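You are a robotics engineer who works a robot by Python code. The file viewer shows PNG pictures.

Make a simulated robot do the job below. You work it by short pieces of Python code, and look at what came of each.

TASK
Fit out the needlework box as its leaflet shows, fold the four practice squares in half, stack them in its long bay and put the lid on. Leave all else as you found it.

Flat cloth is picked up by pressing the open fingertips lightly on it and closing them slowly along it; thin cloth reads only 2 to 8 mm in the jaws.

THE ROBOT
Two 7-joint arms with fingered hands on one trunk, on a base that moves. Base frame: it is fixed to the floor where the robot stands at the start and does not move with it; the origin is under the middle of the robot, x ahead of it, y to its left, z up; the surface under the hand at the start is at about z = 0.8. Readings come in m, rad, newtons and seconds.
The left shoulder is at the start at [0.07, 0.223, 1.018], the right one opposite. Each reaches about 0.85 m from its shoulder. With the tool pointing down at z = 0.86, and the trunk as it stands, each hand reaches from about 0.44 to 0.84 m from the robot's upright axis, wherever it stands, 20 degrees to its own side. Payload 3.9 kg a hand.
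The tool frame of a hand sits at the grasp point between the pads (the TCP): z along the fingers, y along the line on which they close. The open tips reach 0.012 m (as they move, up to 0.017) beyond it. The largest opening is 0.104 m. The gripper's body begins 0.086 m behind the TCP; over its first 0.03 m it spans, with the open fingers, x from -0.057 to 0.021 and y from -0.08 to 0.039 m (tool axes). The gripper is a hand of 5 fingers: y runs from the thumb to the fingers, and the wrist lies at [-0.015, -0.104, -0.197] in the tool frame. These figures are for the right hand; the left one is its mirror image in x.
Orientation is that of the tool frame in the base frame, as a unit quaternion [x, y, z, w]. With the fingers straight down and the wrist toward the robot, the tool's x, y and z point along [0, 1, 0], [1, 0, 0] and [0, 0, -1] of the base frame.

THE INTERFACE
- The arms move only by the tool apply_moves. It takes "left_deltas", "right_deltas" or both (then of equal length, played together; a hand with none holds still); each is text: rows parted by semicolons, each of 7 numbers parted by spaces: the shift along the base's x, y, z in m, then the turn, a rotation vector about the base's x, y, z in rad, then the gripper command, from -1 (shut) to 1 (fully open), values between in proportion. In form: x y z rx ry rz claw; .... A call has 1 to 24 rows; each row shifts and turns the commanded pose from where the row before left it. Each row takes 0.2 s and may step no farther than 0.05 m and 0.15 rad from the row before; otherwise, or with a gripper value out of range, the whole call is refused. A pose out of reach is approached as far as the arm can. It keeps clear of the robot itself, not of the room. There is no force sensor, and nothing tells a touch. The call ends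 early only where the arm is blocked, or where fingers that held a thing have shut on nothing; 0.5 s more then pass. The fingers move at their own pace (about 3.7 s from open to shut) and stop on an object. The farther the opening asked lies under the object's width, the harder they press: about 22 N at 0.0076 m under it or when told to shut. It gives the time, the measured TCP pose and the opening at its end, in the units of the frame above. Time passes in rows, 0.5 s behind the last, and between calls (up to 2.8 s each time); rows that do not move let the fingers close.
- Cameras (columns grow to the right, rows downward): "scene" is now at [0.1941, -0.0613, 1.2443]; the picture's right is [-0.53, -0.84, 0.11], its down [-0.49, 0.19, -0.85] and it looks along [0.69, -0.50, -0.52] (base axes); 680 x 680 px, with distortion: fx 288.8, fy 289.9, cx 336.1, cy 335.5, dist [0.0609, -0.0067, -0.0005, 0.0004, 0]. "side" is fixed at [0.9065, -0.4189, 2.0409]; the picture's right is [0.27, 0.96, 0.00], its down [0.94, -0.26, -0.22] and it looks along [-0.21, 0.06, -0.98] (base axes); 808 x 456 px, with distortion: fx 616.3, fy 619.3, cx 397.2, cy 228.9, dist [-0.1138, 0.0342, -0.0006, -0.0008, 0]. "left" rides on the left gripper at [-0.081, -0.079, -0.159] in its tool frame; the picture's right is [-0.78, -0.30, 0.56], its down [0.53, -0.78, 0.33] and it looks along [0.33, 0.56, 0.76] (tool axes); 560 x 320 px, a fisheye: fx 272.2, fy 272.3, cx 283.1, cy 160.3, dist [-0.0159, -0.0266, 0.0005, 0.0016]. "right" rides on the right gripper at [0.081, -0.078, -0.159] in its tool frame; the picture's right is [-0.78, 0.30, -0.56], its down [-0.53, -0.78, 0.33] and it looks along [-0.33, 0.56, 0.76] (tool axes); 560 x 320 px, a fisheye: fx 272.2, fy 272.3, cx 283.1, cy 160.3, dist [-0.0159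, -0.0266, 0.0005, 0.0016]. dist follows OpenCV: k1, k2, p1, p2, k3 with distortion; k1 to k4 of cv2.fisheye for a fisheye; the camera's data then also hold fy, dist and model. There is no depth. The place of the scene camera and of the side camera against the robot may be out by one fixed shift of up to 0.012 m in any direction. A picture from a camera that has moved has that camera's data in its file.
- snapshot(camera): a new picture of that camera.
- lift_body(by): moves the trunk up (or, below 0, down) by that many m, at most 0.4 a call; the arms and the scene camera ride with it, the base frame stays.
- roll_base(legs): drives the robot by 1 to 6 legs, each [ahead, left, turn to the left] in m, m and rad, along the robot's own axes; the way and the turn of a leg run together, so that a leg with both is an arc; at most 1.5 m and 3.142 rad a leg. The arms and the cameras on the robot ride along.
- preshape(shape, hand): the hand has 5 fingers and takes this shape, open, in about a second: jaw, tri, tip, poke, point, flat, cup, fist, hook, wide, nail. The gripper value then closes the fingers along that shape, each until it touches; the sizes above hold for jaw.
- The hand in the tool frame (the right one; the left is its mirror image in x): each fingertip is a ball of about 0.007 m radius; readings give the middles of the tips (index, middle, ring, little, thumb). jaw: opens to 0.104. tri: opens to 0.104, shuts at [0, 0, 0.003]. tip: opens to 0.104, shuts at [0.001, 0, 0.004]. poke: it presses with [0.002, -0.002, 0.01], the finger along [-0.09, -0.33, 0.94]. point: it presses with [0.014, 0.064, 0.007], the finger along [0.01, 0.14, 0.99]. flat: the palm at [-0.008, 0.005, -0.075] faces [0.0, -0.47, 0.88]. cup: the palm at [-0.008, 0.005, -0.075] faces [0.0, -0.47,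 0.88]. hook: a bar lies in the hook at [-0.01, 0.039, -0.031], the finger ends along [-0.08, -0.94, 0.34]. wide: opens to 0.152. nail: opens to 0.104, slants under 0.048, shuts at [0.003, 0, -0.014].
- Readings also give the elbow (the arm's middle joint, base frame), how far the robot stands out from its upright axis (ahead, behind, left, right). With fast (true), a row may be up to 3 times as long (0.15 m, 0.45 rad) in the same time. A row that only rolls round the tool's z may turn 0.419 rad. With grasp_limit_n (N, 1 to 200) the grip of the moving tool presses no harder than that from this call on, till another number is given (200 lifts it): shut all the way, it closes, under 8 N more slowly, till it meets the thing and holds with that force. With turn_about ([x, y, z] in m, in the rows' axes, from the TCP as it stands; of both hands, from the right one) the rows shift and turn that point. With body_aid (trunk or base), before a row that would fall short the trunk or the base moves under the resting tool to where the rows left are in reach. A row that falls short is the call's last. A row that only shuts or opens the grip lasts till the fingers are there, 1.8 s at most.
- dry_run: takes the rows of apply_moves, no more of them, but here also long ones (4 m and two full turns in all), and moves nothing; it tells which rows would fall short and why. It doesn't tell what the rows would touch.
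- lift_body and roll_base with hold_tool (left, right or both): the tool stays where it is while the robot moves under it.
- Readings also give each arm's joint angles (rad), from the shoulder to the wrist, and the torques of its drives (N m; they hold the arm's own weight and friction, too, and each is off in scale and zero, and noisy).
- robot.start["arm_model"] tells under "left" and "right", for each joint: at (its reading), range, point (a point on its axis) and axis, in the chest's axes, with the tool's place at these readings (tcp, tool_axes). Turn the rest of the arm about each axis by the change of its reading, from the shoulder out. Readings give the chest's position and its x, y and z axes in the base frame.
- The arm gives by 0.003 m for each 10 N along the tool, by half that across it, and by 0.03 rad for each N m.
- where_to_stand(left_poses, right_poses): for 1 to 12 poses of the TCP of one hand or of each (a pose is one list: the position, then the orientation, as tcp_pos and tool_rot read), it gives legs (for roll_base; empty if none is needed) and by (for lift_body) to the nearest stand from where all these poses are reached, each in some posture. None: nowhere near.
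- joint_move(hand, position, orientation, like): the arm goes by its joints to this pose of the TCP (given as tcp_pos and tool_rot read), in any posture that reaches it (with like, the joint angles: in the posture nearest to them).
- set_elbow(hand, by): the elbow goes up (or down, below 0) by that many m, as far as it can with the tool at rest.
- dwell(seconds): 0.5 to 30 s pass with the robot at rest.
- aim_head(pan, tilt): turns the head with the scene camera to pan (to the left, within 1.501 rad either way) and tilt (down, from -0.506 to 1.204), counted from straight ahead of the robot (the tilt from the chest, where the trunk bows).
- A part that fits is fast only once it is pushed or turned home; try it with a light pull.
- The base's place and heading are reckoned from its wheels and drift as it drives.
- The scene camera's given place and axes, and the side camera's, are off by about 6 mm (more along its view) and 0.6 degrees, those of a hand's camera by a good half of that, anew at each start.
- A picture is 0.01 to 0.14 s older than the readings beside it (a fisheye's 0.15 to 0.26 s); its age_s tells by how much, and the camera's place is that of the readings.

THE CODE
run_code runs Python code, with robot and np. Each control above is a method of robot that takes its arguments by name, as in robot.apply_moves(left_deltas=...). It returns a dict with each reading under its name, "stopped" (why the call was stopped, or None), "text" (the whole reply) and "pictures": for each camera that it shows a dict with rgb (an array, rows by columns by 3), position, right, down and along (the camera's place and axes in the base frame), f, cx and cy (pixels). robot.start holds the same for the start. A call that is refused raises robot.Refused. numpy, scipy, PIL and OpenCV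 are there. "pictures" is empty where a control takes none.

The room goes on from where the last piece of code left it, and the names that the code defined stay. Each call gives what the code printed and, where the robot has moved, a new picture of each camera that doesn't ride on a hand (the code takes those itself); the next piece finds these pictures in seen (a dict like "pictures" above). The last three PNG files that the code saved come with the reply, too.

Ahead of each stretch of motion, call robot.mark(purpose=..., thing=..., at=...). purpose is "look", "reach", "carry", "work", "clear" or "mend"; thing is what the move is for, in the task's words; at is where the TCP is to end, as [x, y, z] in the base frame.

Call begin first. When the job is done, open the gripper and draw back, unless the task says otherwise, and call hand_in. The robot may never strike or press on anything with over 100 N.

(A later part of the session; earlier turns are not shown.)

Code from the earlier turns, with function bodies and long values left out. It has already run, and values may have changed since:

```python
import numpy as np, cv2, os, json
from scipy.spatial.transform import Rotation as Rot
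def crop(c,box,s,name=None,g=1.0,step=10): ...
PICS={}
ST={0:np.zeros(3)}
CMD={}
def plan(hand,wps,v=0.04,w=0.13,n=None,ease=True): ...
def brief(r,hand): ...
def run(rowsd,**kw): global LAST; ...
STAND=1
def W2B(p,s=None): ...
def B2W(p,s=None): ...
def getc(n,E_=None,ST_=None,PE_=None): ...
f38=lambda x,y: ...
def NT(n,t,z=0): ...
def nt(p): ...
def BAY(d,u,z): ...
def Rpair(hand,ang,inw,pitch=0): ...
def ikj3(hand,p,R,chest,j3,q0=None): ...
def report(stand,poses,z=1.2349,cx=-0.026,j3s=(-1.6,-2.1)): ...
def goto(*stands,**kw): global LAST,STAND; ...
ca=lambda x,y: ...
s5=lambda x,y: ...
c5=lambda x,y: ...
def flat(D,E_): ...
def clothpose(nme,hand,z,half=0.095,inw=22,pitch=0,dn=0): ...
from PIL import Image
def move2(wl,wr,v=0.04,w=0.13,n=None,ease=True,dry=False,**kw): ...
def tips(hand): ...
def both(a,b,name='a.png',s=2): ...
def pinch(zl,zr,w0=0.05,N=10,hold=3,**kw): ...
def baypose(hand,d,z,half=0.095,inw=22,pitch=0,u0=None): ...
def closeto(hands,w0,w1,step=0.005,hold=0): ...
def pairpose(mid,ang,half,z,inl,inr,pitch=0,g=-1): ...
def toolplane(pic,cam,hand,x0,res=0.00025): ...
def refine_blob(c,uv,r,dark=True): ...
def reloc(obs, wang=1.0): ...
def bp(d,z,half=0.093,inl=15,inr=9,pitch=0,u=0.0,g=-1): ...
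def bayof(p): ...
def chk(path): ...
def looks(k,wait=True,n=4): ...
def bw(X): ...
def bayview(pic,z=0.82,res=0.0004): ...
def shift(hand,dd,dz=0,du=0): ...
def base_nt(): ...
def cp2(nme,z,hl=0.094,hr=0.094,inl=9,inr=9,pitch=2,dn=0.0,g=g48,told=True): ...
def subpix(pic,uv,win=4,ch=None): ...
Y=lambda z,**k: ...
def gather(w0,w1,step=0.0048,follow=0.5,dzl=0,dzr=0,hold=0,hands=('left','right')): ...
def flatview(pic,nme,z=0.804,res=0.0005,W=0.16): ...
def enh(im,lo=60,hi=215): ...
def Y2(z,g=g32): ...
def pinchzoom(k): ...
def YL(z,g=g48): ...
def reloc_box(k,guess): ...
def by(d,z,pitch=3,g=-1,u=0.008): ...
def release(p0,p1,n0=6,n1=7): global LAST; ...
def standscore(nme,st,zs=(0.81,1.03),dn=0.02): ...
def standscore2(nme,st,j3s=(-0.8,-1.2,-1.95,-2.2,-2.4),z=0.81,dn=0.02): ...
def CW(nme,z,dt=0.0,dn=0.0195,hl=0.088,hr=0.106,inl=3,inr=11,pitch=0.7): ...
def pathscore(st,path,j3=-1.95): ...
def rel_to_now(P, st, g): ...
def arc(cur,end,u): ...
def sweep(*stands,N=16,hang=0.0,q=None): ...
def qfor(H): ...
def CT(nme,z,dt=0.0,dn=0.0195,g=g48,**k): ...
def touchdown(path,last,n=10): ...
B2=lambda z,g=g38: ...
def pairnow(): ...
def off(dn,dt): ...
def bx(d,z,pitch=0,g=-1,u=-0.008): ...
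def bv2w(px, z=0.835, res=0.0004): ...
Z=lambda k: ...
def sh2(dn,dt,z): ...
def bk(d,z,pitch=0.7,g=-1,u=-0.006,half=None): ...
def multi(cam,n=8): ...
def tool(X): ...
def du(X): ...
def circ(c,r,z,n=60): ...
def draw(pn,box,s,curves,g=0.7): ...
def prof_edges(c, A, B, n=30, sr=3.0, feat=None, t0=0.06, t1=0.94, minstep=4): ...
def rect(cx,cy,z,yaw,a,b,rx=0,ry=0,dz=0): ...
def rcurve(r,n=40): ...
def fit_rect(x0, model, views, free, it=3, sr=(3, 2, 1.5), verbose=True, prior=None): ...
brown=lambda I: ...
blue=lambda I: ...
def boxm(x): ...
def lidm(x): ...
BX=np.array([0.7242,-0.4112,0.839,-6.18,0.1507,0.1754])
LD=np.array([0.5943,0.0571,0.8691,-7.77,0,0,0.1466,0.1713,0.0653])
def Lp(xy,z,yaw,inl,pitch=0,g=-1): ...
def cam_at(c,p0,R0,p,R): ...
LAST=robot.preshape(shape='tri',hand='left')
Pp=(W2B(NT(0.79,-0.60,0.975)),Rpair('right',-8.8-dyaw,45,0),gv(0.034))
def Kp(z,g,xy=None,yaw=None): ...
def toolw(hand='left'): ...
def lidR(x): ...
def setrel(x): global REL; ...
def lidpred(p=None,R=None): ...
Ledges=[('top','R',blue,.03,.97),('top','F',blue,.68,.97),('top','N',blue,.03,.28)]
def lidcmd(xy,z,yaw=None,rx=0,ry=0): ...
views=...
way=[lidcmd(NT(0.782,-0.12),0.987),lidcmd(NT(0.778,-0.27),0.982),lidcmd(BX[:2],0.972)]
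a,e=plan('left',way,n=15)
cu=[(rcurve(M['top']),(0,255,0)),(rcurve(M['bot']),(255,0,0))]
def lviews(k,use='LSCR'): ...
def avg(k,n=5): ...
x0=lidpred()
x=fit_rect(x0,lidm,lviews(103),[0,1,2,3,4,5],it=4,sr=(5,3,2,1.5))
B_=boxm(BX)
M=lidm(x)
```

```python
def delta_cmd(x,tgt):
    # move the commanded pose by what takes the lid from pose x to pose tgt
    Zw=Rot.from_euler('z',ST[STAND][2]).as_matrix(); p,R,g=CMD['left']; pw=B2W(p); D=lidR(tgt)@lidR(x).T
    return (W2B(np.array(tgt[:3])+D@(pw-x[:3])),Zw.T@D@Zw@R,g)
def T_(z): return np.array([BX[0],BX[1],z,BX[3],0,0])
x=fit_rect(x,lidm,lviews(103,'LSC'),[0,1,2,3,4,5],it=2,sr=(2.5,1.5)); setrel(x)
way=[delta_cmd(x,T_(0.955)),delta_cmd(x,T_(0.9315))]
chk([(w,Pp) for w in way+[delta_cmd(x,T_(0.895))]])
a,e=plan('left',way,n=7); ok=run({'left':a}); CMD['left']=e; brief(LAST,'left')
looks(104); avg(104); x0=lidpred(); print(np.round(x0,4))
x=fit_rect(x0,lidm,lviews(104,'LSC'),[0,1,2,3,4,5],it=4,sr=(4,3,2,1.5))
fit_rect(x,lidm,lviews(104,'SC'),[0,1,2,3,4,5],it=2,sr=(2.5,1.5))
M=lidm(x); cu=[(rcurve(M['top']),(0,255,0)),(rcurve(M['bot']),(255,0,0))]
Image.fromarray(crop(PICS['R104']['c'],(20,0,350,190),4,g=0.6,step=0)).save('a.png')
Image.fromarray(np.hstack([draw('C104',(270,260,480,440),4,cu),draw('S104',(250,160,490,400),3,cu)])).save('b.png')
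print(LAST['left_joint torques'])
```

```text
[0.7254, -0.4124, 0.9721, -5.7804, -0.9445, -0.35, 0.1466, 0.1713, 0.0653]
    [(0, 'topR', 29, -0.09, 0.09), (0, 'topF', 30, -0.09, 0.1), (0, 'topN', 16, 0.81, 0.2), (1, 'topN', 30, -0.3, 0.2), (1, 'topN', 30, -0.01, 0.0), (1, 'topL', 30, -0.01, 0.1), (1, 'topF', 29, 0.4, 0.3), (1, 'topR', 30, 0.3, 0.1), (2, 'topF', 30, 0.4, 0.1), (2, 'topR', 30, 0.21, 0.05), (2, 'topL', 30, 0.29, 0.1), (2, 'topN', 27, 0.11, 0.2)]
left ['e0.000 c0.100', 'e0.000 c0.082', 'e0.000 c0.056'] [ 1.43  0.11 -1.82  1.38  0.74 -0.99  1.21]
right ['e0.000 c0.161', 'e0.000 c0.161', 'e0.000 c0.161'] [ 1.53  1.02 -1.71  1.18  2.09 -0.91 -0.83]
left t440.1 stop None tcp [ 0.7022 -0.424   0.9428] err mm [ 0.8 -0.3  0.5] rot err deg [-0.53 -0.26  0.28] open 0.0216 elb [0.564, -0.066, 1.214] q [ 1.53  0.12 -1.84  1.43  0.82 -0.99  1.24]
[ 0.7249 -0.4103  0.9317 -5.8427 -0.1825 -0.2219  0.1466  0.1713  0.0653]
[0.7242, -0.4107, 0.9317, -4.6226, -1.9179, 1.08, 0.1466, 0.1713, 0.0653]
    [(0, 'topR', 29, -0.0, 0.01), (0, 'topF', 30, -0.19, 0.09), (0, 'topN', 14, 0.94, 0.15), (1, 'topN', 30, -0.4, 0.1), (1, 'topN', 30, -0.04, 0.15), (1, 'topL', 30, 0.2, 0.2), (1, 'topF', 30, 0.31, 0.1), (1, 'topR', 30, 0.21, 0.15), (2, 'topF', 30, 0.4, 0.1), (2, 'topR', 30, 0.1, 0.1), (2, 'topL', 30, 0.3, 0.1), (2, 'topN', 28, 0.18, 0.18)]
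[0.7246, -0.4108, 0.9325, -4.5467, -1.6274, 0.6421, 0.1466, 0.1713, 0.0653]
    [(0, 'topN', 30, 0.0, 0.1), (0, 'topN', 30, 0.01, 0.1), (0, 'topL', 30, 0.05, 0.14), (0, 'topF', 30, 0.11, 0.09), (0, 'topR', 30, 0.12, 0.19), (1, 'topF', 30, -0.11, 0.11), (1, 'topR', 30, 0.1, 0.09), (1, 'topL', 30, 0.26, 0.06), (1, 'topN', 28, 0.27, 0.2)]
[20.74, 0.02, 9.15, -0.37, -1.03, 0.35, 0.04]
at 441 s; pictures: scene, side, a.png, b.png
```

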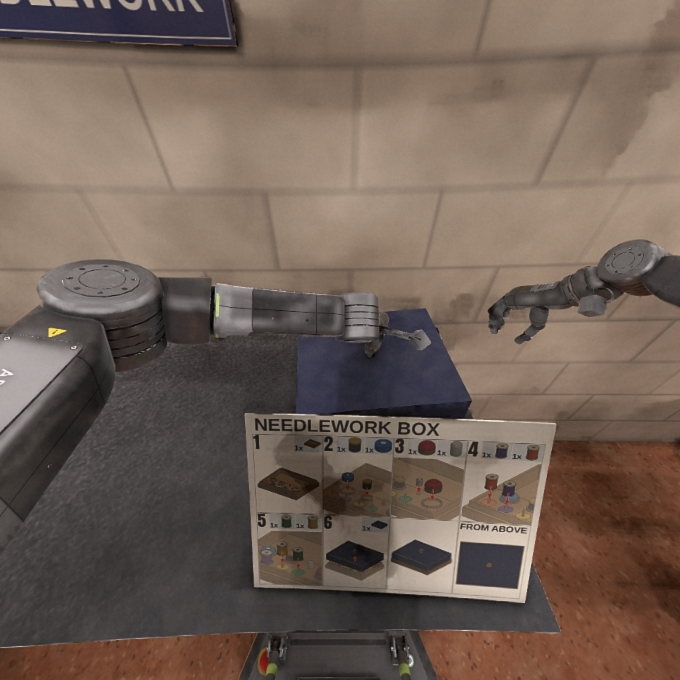

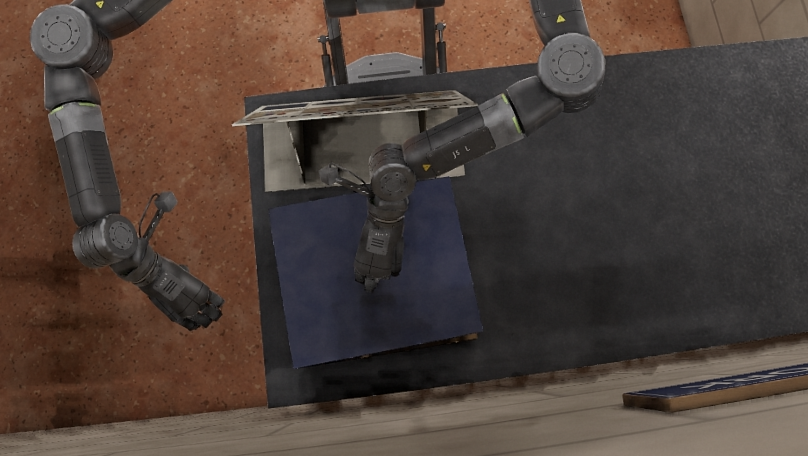

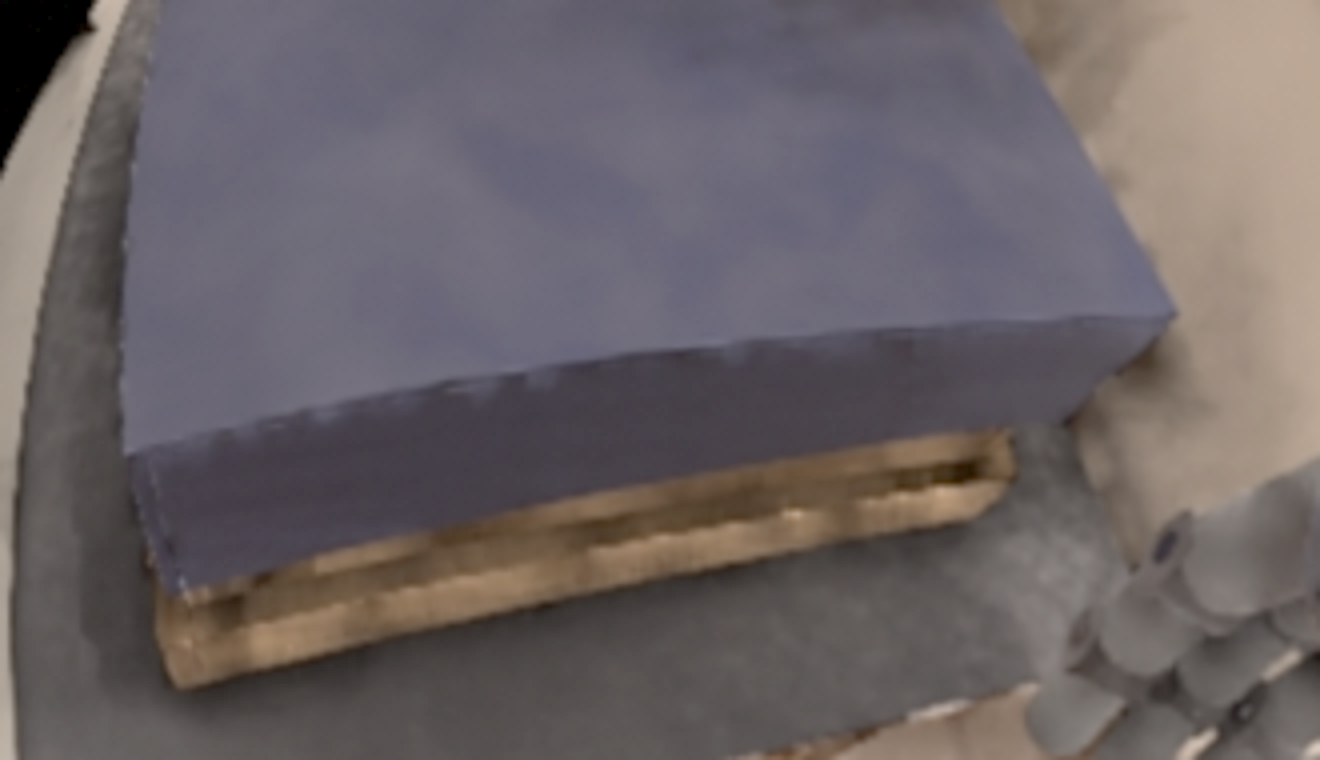

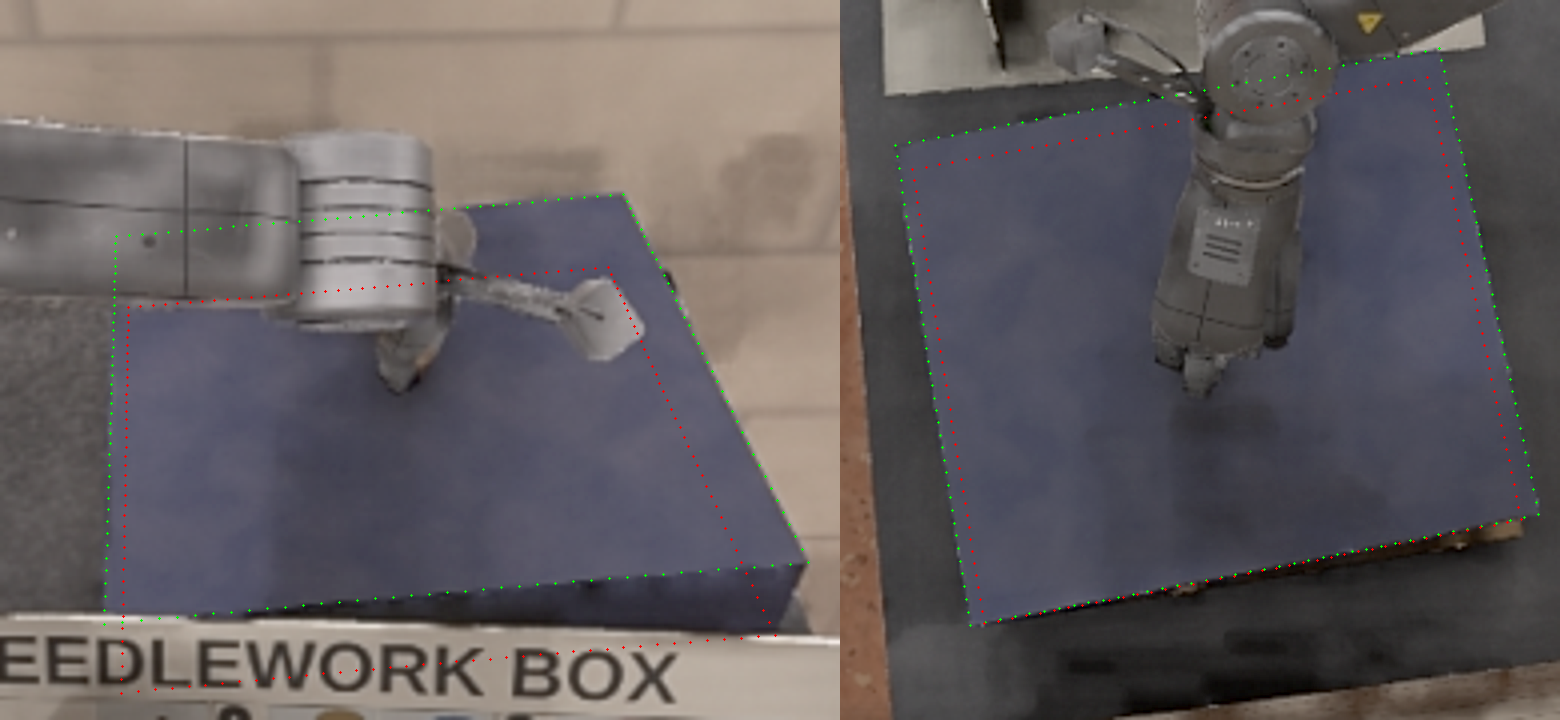

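```python
xs=[]
for k in(105,106,107):
    LAST=robot.dwell(seconds=0.5); looks(k,wait=False,n=2)
    xs.append(fit_rect(x,lidm,lviews(k,'LSC'),[0,1,2,3,4,5],it=3,sr=(3,2,1.5),verbose=False)); print(LAST['clock'],np.round(xs[-1][:6],4))
M=lidm(xs[-1]); print({k:du(v) for k,v in M['bot'].items()}); print({k:du(v) for k,v in rect(BX[0],BX[1],0.859,BX[3],0.1466,0.1713).items()})
Image.fromarray(crop(PICS['S107']['c'],(400,300,500,370),12,g=0.6,step=0)).save('a.png')
Image.fromarray(crop(PICS['R99']['c'],(50,110,130,185),14,g=0.6,step=0)).save('b.png')
```

```text
441.1 [ 0.7243 -0.4108  0.9316 -4.563  -1.9039  1.0514]
441.6 [ 0.7243 -0.4108  0.9316 -4.5548 -1.8722  1.0418]
442.1 [ 0.7243 -0.4108  0.9318 -4.566  -1.8116  1.0422]
{'FL': array([0.1701, 0.1734, 0.8584]), 'FR': array([ 0.1806, -0.1689,  0.8693]), 'NR': array([-0.1125, -0.1777,  0.8746]), 'NL': array([-0.1229,  0.1646,  0.8638])}
{'FL': array([0.1762, 0.1712, 0.859 ]), 'FR': array([ 0.1769, -0.1714,  0.859 ]), 'NR': array([-0.1163, -0.172 ,  0.859 ]), 'NL': array([-0.117 ,  0.1706,  0.859 ])}
at 442 s; pictures: scene, side, a.png, b.png
```

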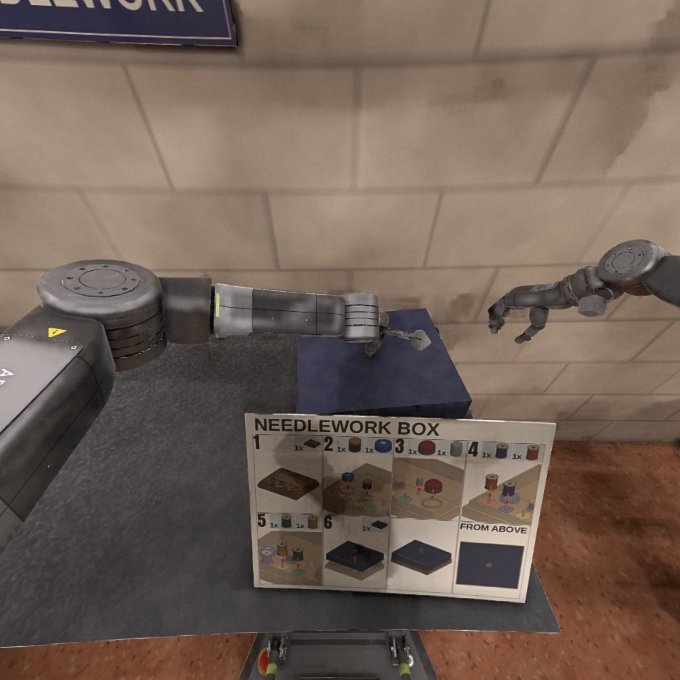

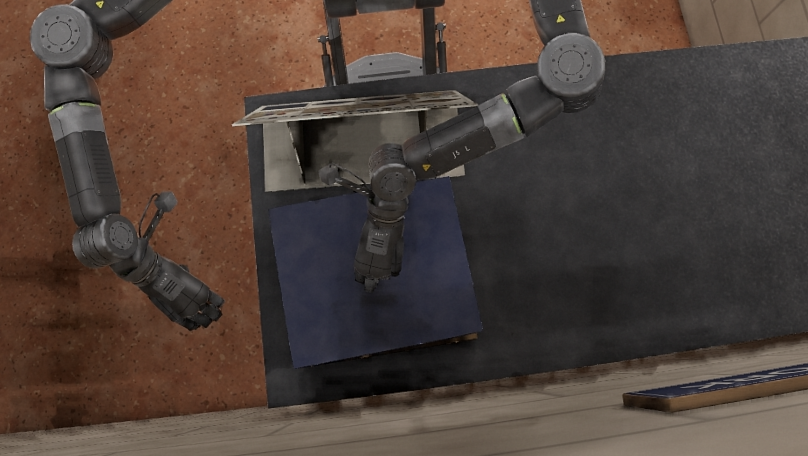

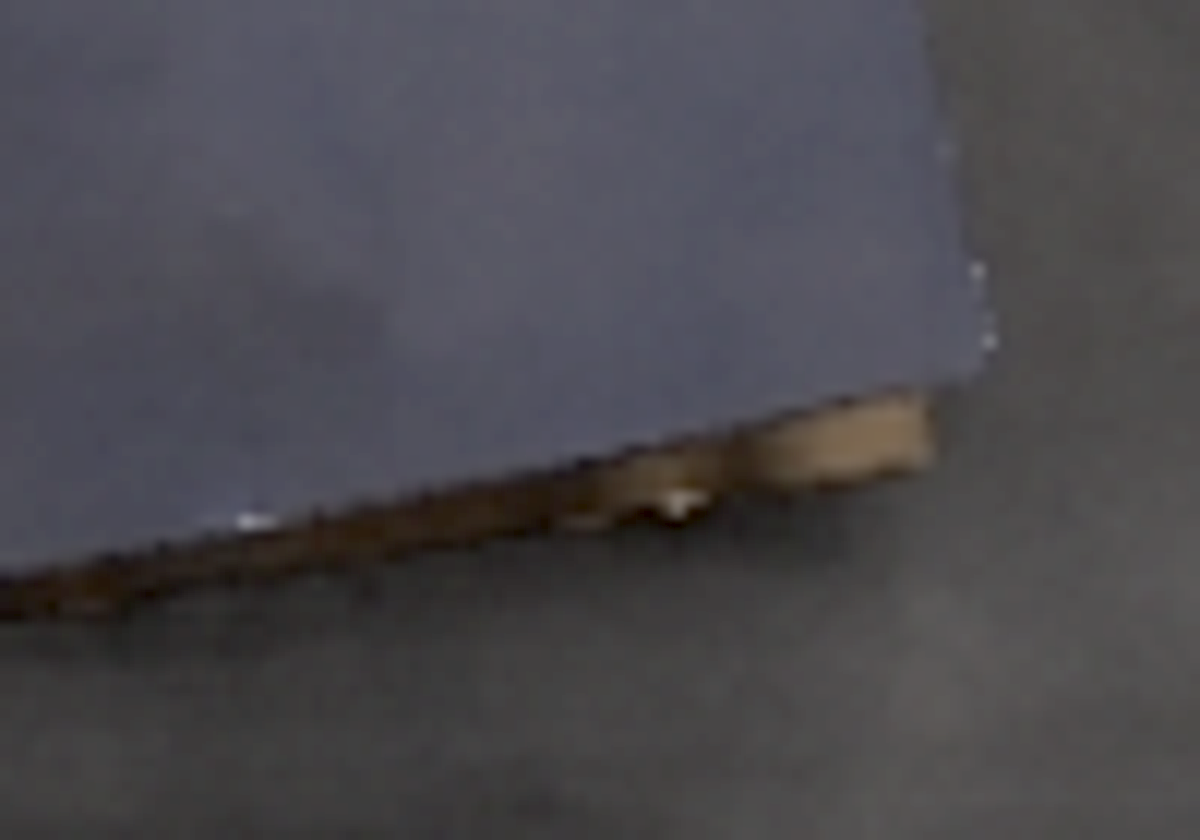

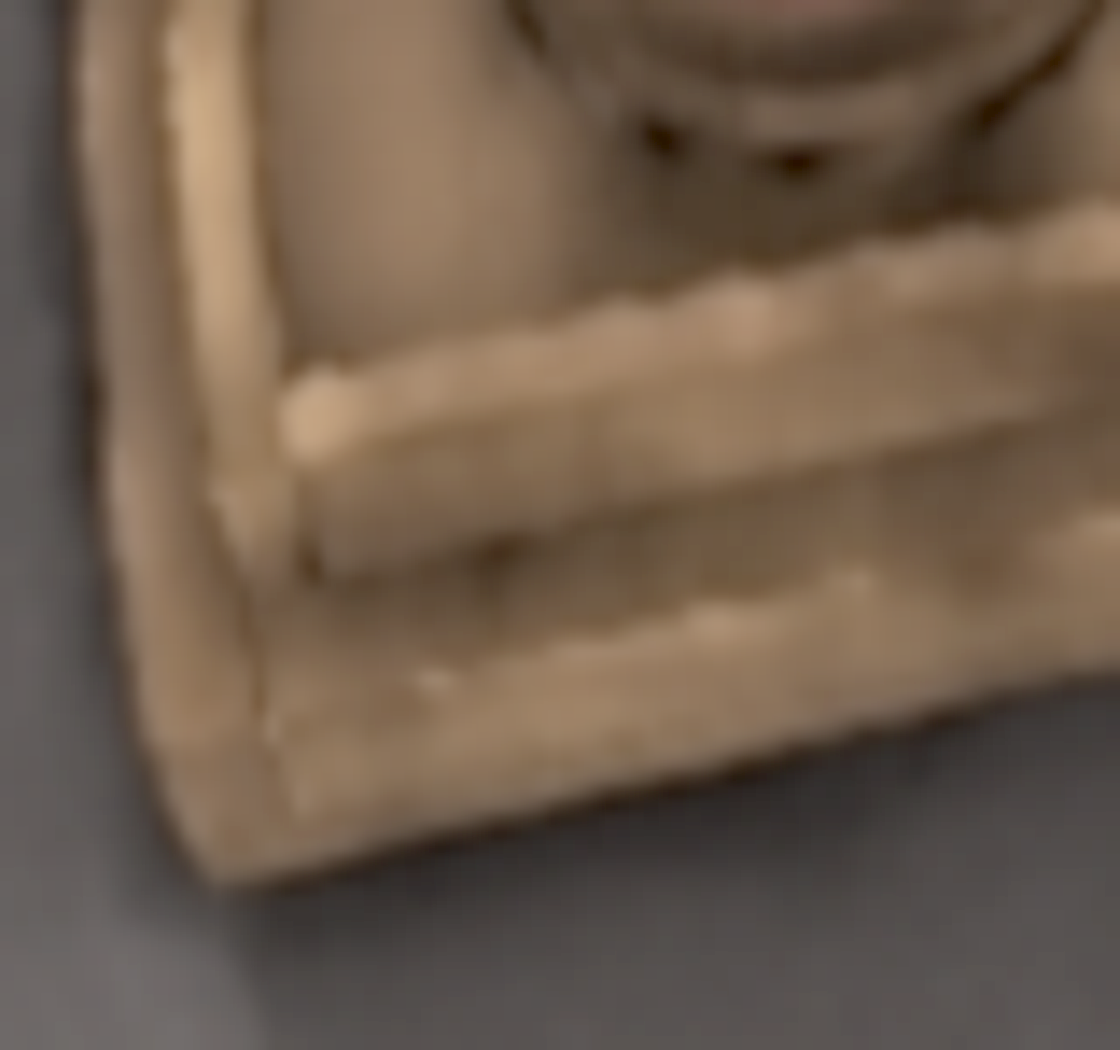

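```python
x=xs[-1]; setrel(x)
def Tt(z,rx=0,ry=0,yaw=None):
    # lid pose whose lower rim is centred on the box
    t=np.array([BX[0],BX[1],z,BX[3] if yaw is None else yaw,rx,ry]); v=lidR(t)@np.array([0,0,-LD[8]]); t[:2]-=v[:2]; return t
w=delta_cmd(x,Tt(0.9315,-0.8,0.45))
a,e=plan('left',[w],n=4); ok=run({'left':a}); CMD['left']=e; brief(LAST,'left')
def meas(k,x0=None,sr=(4,3,2,1.5)):
    looks(k,n=3); x0=lidpred() if x0 is None else x0; print('pred',np.round(x0[:6],4))
    x=fit_rect(x0,lidm,lviews(k,'LSC'),[0,1,2,3,4,5],it=4,sr=sr); M=lidm(x); ref=rect(BX[0],BX[1],0.839,BX[3],0.1466,0.1713)
    print('rim corners off (d,u,z over ledge) mm',{q:np.round((du(M['bot'][q])-du(ref[q]))*1000,1).tolist() for q in ref}); print(LAST['left_joint torques'])
    cu=[(rcurve(M['top']),(0,255,0))]
    Image.fromarray(crop(PICS['R%d'%k]['c'],(20,40,350,190),4,g=0.6,step=0)).save('a.png')
    Image.fromarray(np.hstack([draw('C%d'%k,(270,260,480,440),4,cu),draw('S%d'%k,(250,160,490,400),3,cu)])).save('b.png'); return x
x=meas(108)
```

```text
left t443.4 stop None tcp [ 0.702  -0.4237  0.9419] err mm [ 0.2 -0.4 -0.2] rot err deg [-0.55  0.14  0.29] open 0.0212 elb [0.564, -0.066, 1.215] q [ 1.54  0.12 -1.85  1.43  0.83 -0.98  1.21]
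pred [ 0.7243 -0.4103  0.931  -6.1648 -1.0213  0.864 ]
[0.7238, -0.4105, 0.9312, -5.8878, -1.2412, 1.1902, 0.1466, 0.1713, 0.0653]
    [(0, 'topR', 29, 0.01, 0.1), (0, 'topF', 30, -0.21, 0.2), (0, 'topN', 13, 1.07, 0.1), (1, 'topN', 30, -0.47, 0.15), (1, 'topN', 30, 0.1, 0.1), (1, 'topL', 30, 0.1, 0.1), (1, 'topF', 30, 0.48, 0.1), (1, 'topR', 30, 0.19, 0.1), (2, 'topF', 30, 0.29, 0.1), (2, 'topR', 30, 0.11, 0.2), (2, 'topL', 30, 0.35, 0.06), (2, 'topN', 29, 0.12, 0.2)]
rim corners off (d,u,z over ledge) mm {'FL': [-2.8, -0.1, 20.2], 'FR': [-1.0, 0.0, 27.6], 'NR': [-0.9, -1.4, 33.7], 'NL': [-2.8, -1.5, 26.2]}
[20.72, 0.27, 9.07, -0.16, -1.03, 0.42, -0.01]
at 444 s; pictures: scene, side, a.png, b.png
```

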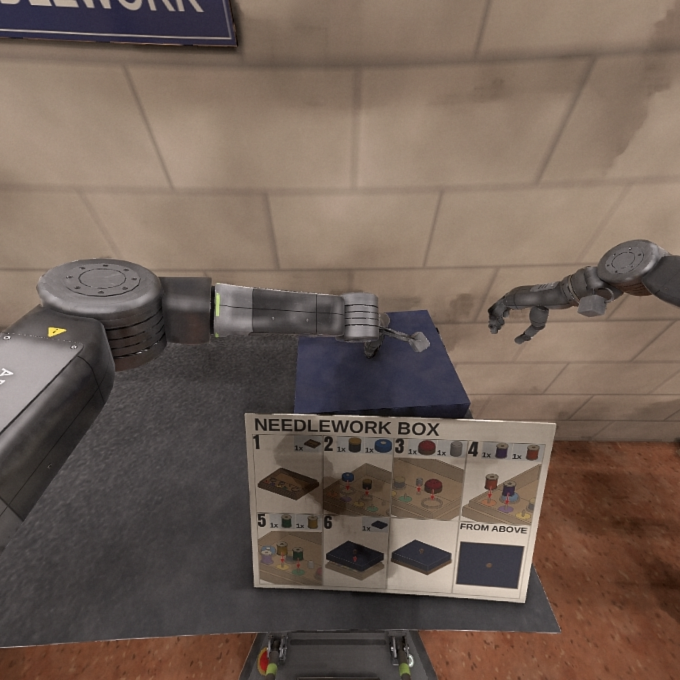

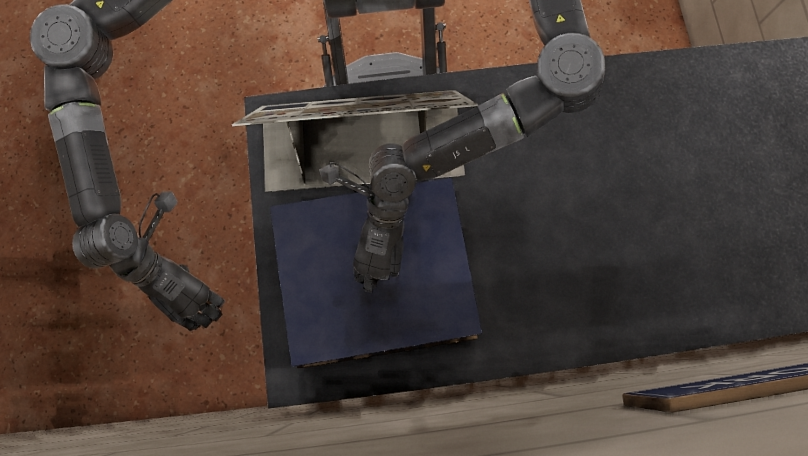

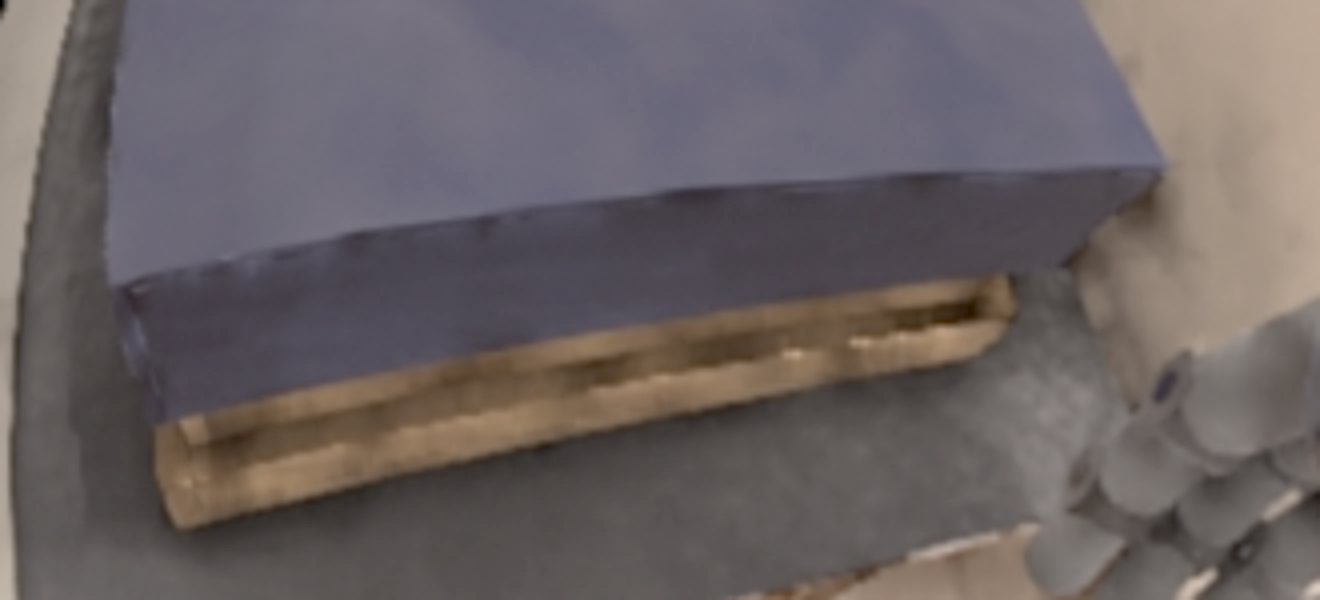

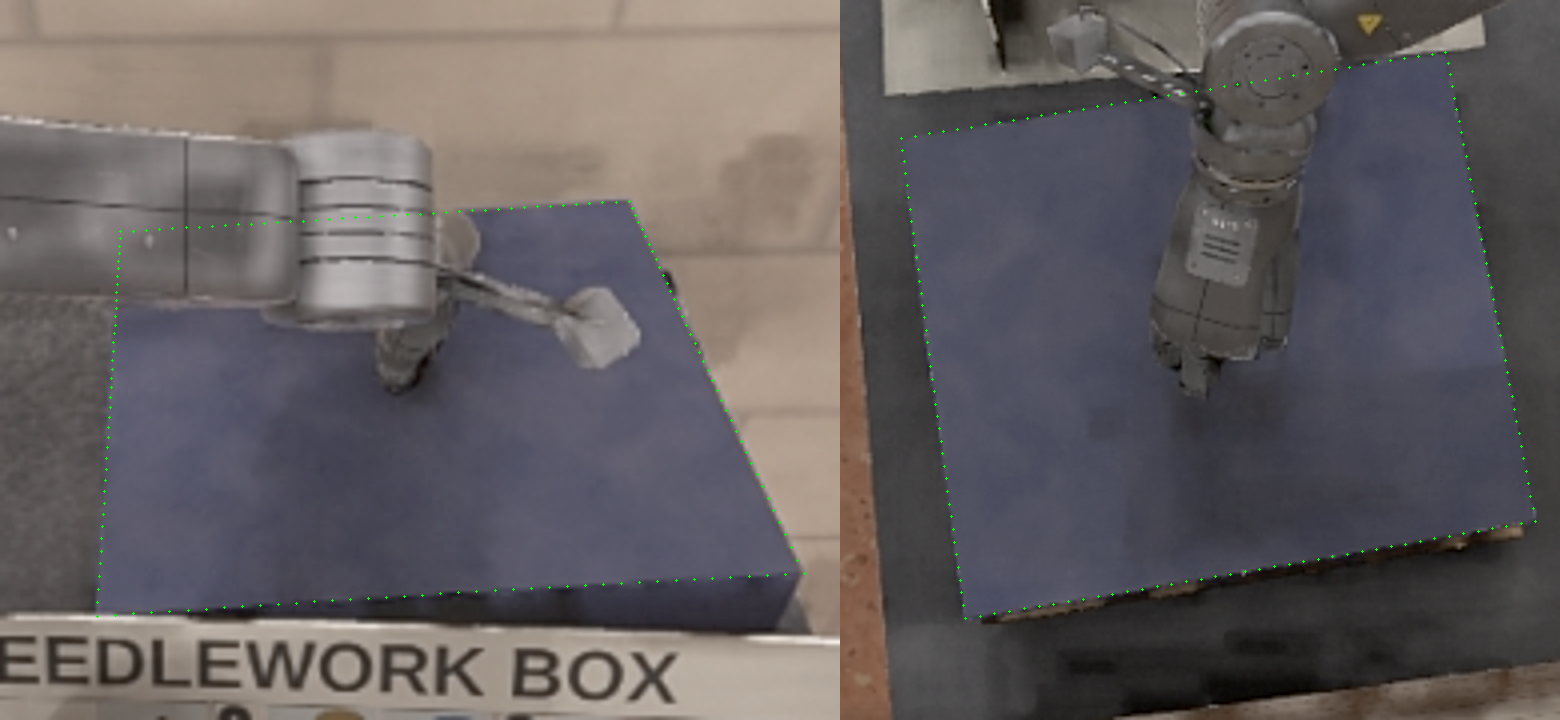

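```python
setrel(x)
way=[delta_cmd(x,Tt(0.928,-0.4,0.4)),delta_cmd(x,Tt(0.914,-0.2,0.2))]
a,e=plan('left',way,n=7); ok=run({'left':a}); CMD['left']=e; brief(LAST,'left')
x=meas(109)
```

```text
left t445.7 stop None tcp [ 0.7031 -0.4238  0.9256] err mm [0.8 0.3 0.7] rot err deg [-0.52  0.06  0.1 ] open 0.0204 elb [0.563, -0.072, 1.208] q [ 1.52  0.1  -1.88  1.41  0.79 -0.97  1.23]
pred [ 0.7249 -0.4103  0.9146 -6.2649 -0.1672  0.1275]
[0.7256, -0.4104, 0.9146, -6.4963, -0.7583, 0.4691, 0.1466, 0.1713, 0.0653]
    [(0, 'topR', 29, 0.06, 0.1), (0, 'topF', 30, -0.2, 0.12), (1, 'topN', 30, -0.13, 0.13), (1, 'topN', 30, 0.02, 0.11), (1, 'topL', 30, 0.17, 0.18), (1, 'topF', 30, -0.09, 0.21), (1, 'topR', 30, 0.05, 0.1), (2, 'topF', 30, 0.24, 0.03), (2, 'topR', 21, 0.31, 0.12), (2, 'topL', 30, 0.28, 0.13), (2, 'topN', 21, 0.36, 0.17)]
rim corners off (d,u,z over ledge) mm {'FL': [1.7, -0.8, 6.9], 'FR': [-0.1, -0.8, 11.4], 'NR': [-0.1, 0.8, 13.8], 'NL': [1.7, 0.8, 9.3]}
[20.72, -0.11, 9.12, -0.2, -1.07, 0.36, 0.02]
at 446 s; pictures: scene, side, a.png, b.png
```

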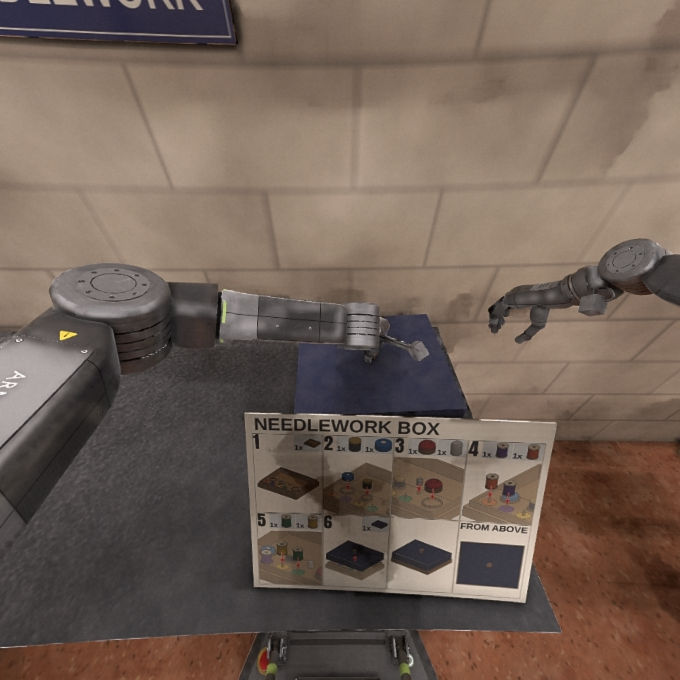

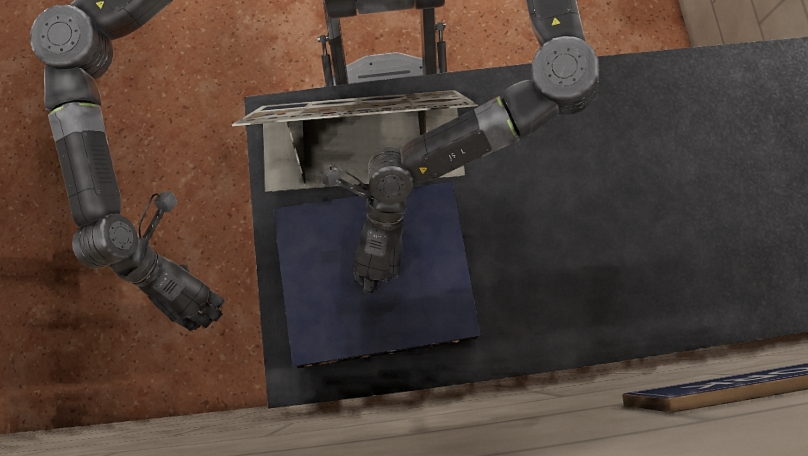

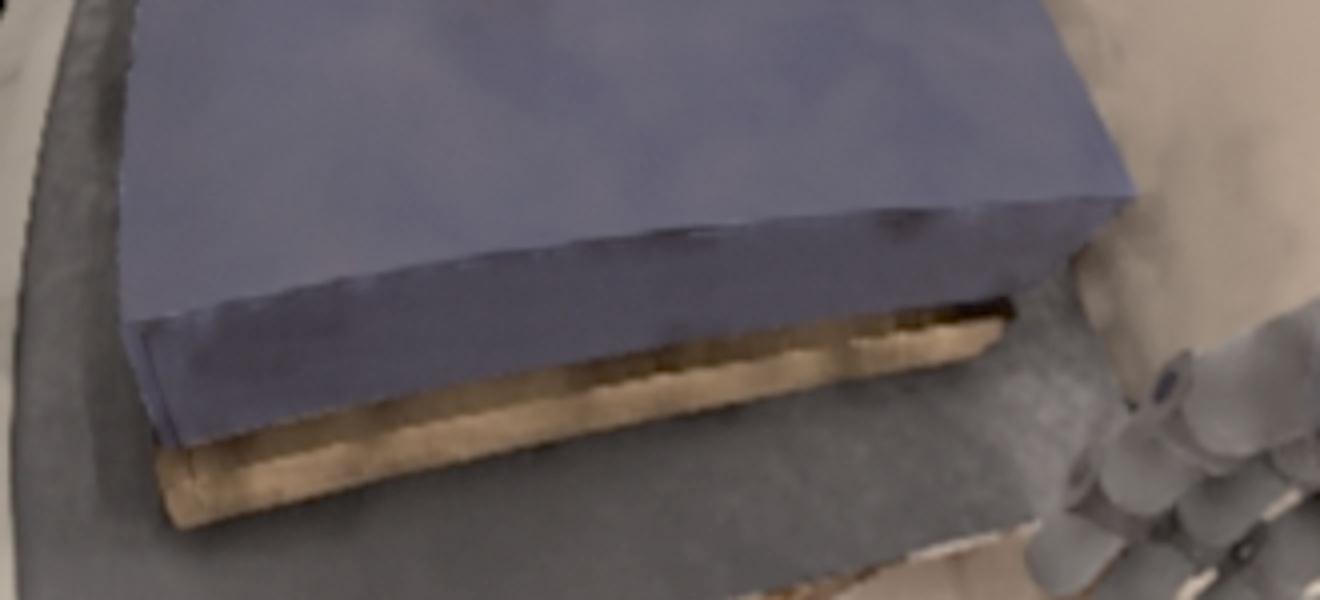

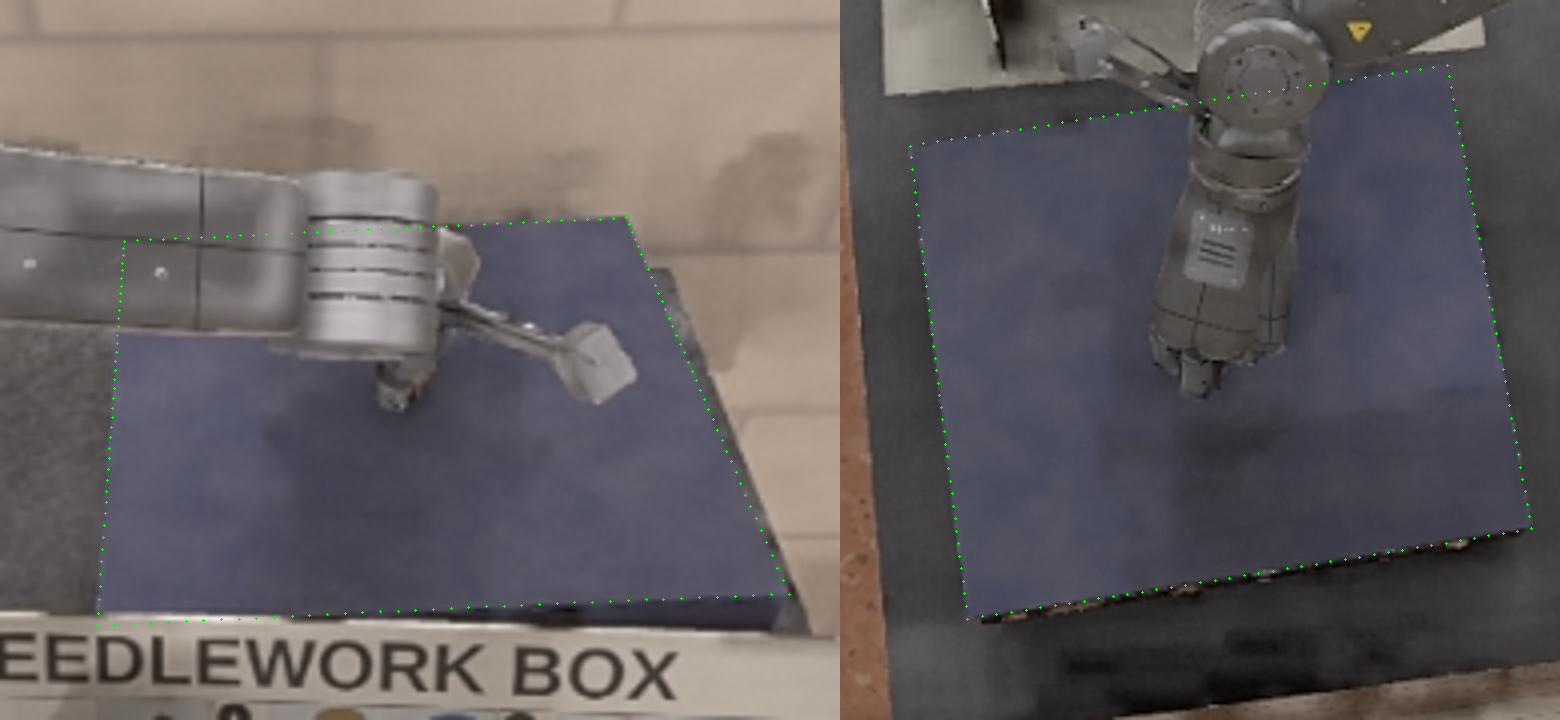

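```python
setrel(x)
robot.mark(purpose='work',thing='lid',at=[float(v) for v in W2B(np.r_[BX[:2],0.91])])
way=[delta_cmd(x,np.array([BX[0]+0.0004,BX[1]+0.0004,0.900,BX[3]-0.05,-0.3,0.2]))]
chk([(way[0],Pp)])
a,e=plan('left',way,n=6); ok=run({'left':a}); CMD['left']=e; brief(LAST,'left')
x=meas(110)
```

```text
left ['e0.000 c0.063'] [ 1.49  0.08 -1.88  1.39  0.76 -0.98  1.22]
right ['e0.000 c0.161'] [ 1.54  1.02 -1.71  1.19  2.08 -0.91 -0.83]
left t447.5 stop None tcp [ 0.702  -0.4251  0.9143] err mm [ 0.8 -0.6  4.1] rot err deg [-0.43 -0.11  0.  ] open 0.0204 elb [0.562, -0.076, 1.201] q [ 1.5   0.09 -1.89  1.39  0.76 -0.97  1.24]
pred [ 0.7247 -0.4118  0.9035 -6.4205 -0.1712  0.0397]
[0.7246, -0.4113, 0.9034, -6.6429, 0.1619, 0.2245, 0.1466, 0.1713, 0.0653]
    [(0, 'topR', 29, 0.05, 0.07), (0, 'topF', 30, -0.15, 0.13), (0, 'topN', 7, 1.37, 0.3), (1, 'topN', 30, -0.25, 0.05), (1, 'topN', 30, 0.02, 0.1), (1, 'topL', 30, 0.14, 0.18), (1, 'topF', 30, 0.19, 0.26), (1, 'topR', 30, 0.13, 0.15), (2, 'topF', 30, 0.17, 0.01), (2, 'topR', 30, 0.23, 0.13), (2, 'topL', 29, 0.31, 0.1), (2, 'topN', 23, 0.3, 0.69)]
rim corners off (d,u,z over ledge) mm {'FL': [1.5, -1.1, -1.0], 'FR': [-1.2, -1.1, -2.0], 'NR': [-1.2, 1.3, -0.8], 'NL': [1.6, 1.3, 0.1]}
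[16.46, -0.42, 6.38, 0.45, -0.22, 0.27, -0.08]
at 448 s; pictures: scene, side, a.png, b.png
```

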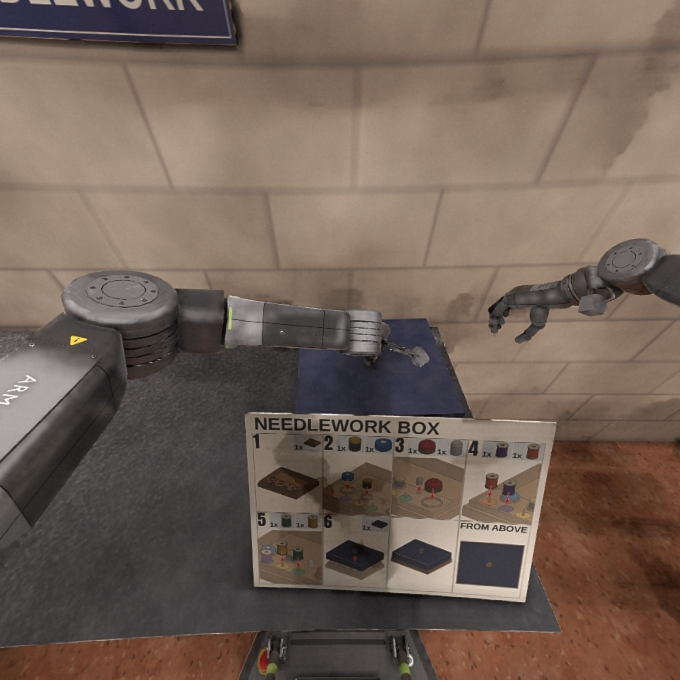

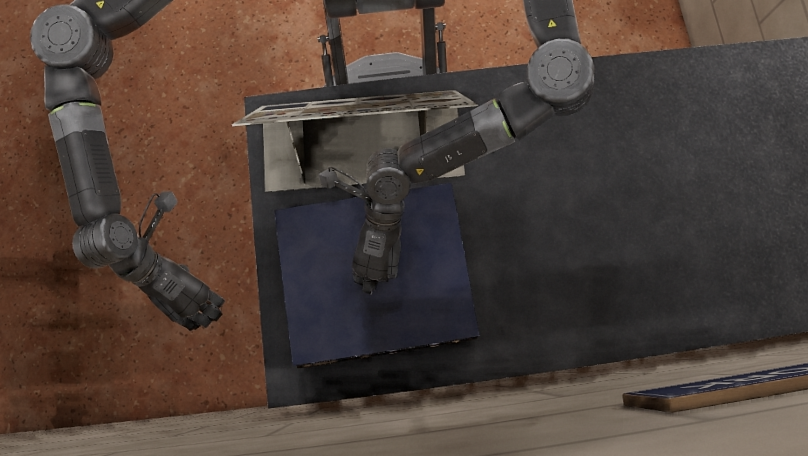

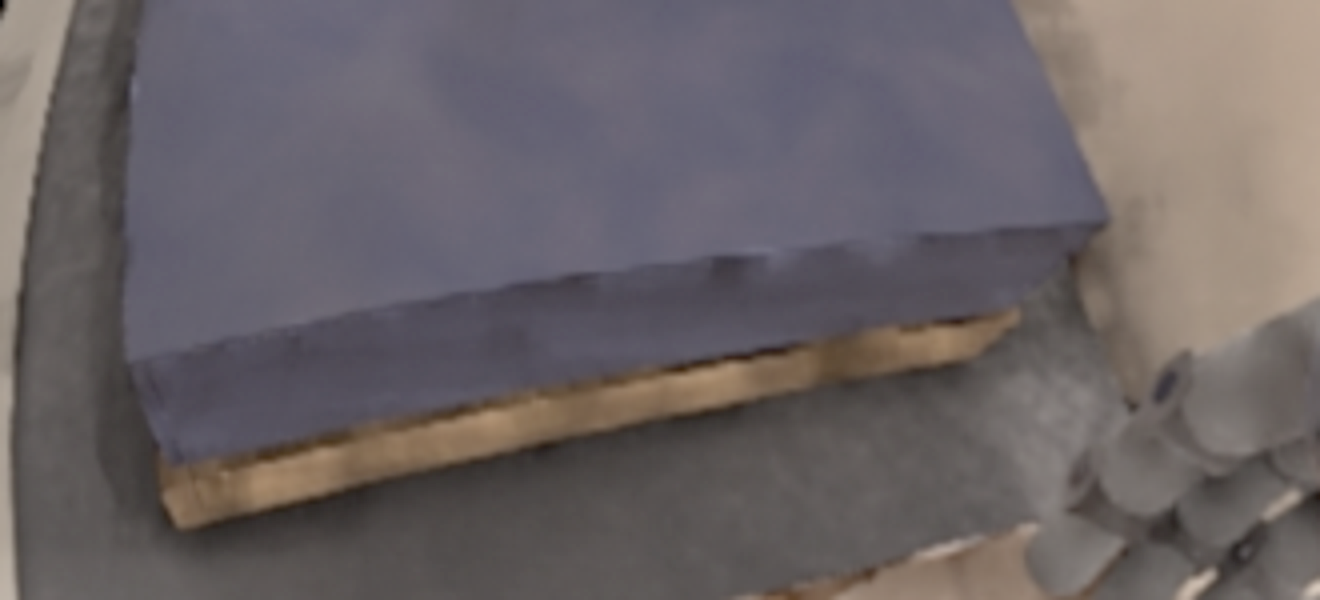

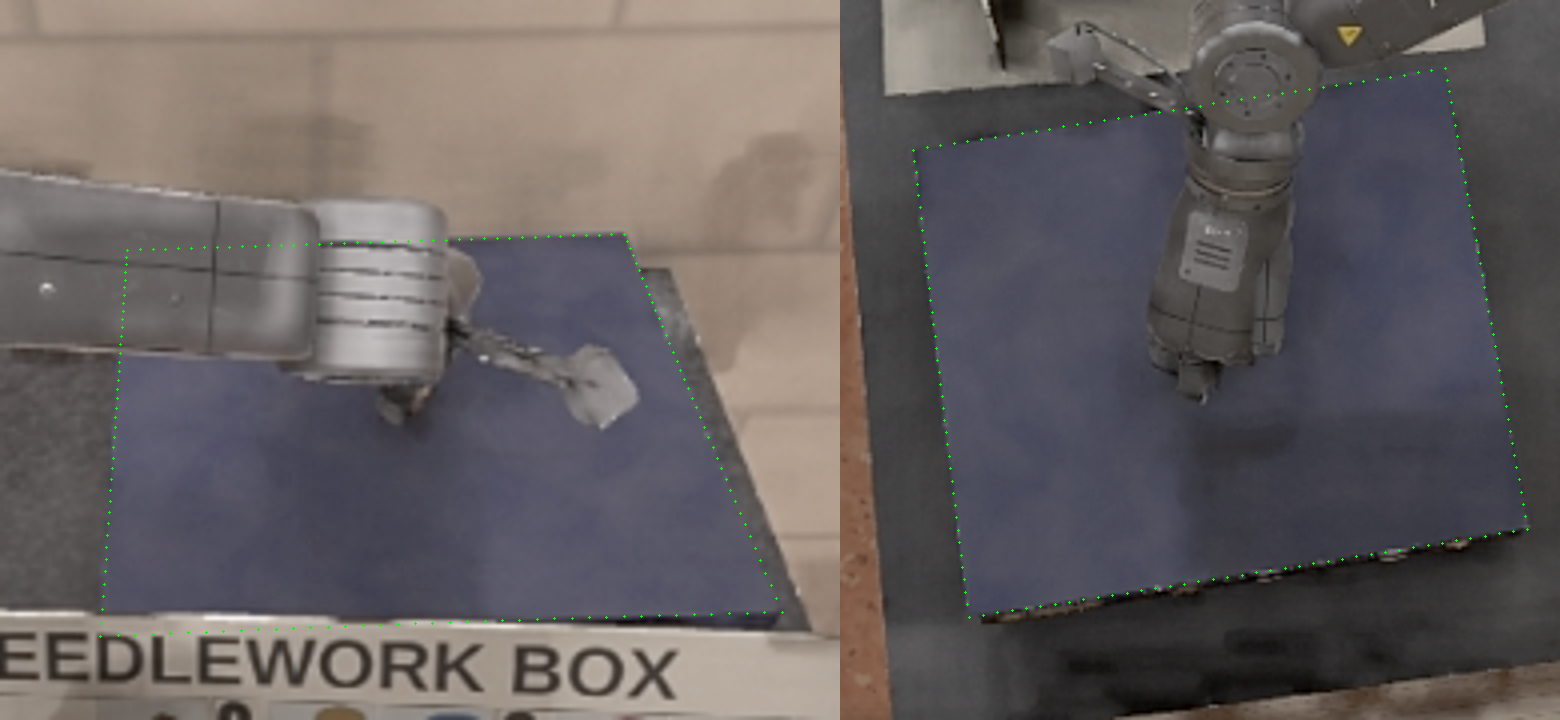

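```python
setrel(x); x_seat=x.copy(); z_seat=LAST['left_tcp_pos'][2]
rows=np.array([[0,0,-0.002,0,0,0,-1]]*4+[[0,0,0,0,0,0,-1]]*1,float)
ok=run({'left':rows}); CMD['left'][0]=CMD['left'][0]+rows[:,:3].sum(0); brief(LAST,'left'); print(tips('left').tolist())
x=meas(111,x0=x_seat)
```

```text
left t449.2 stop None tcp [ 0.702  -0.4252  0.9138] err mm [ 0.8 -0.7 11.6] rot err deg [-0.58 -0.07 -0.01] open 0.0208 elb [0.562, -0.077, 1.199] q [ 1.49  0.09 -1.89  1.38  0.76 -0.96  1.23]
[[-0.008, 0.0148, 0.0018], [0.0078, 0.0151, 0.0021], [0.0255, -0.004, -0.0646], [0.0371, -0.0064, -0.0702], [0.0004, -0.0137, 0.0027]]
pred [ 0.7246 -0.4113  0.9034 -6.6429  0.1619  0.2245]
[0.7246, -0.4113, 0.9036, -6.6443, 0.1817, 0.2267, 0.1466, 0.1713, 0.0653]
    [(0, 'topR', 29, 0.05, 0.09), (0, 'topF', 30, -0.19, 0.14), (0, 'topN', 6, 1.46, 0.15), (1, 'topN', 30, -0.24, 0.17), (1, 'topN', 30, 0.03, 0.09), (1, 'topL', 30, 0.18, 0.11), (1, 'topF', 30, 0.21, 0.28), (1, 'topR', 30, 0.13, 0.11), (2, 'topF', 30, 0.25, 0.01), (2, 'topR', 30, 0.23, 0.08), (2, 'topL', 28, 0.24, 0.09), (2, 'topN', 19, 0.25, 0.82)]
rim corners off (d,u,z over ledge) mm {'FL': [1.5, -1.1, -0.8], 'FR': [-1.2, -1.1, -1.9], 'NR': [-1.2, 1.3, -0.7], 'NL': [1.5, 1.3, 0.4]}
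[10.72, -0.41, 2.73, 0.07, 0.29, 0.32, -0.01]
at 450 s; pictures: scene, side, a.png, b.png
```

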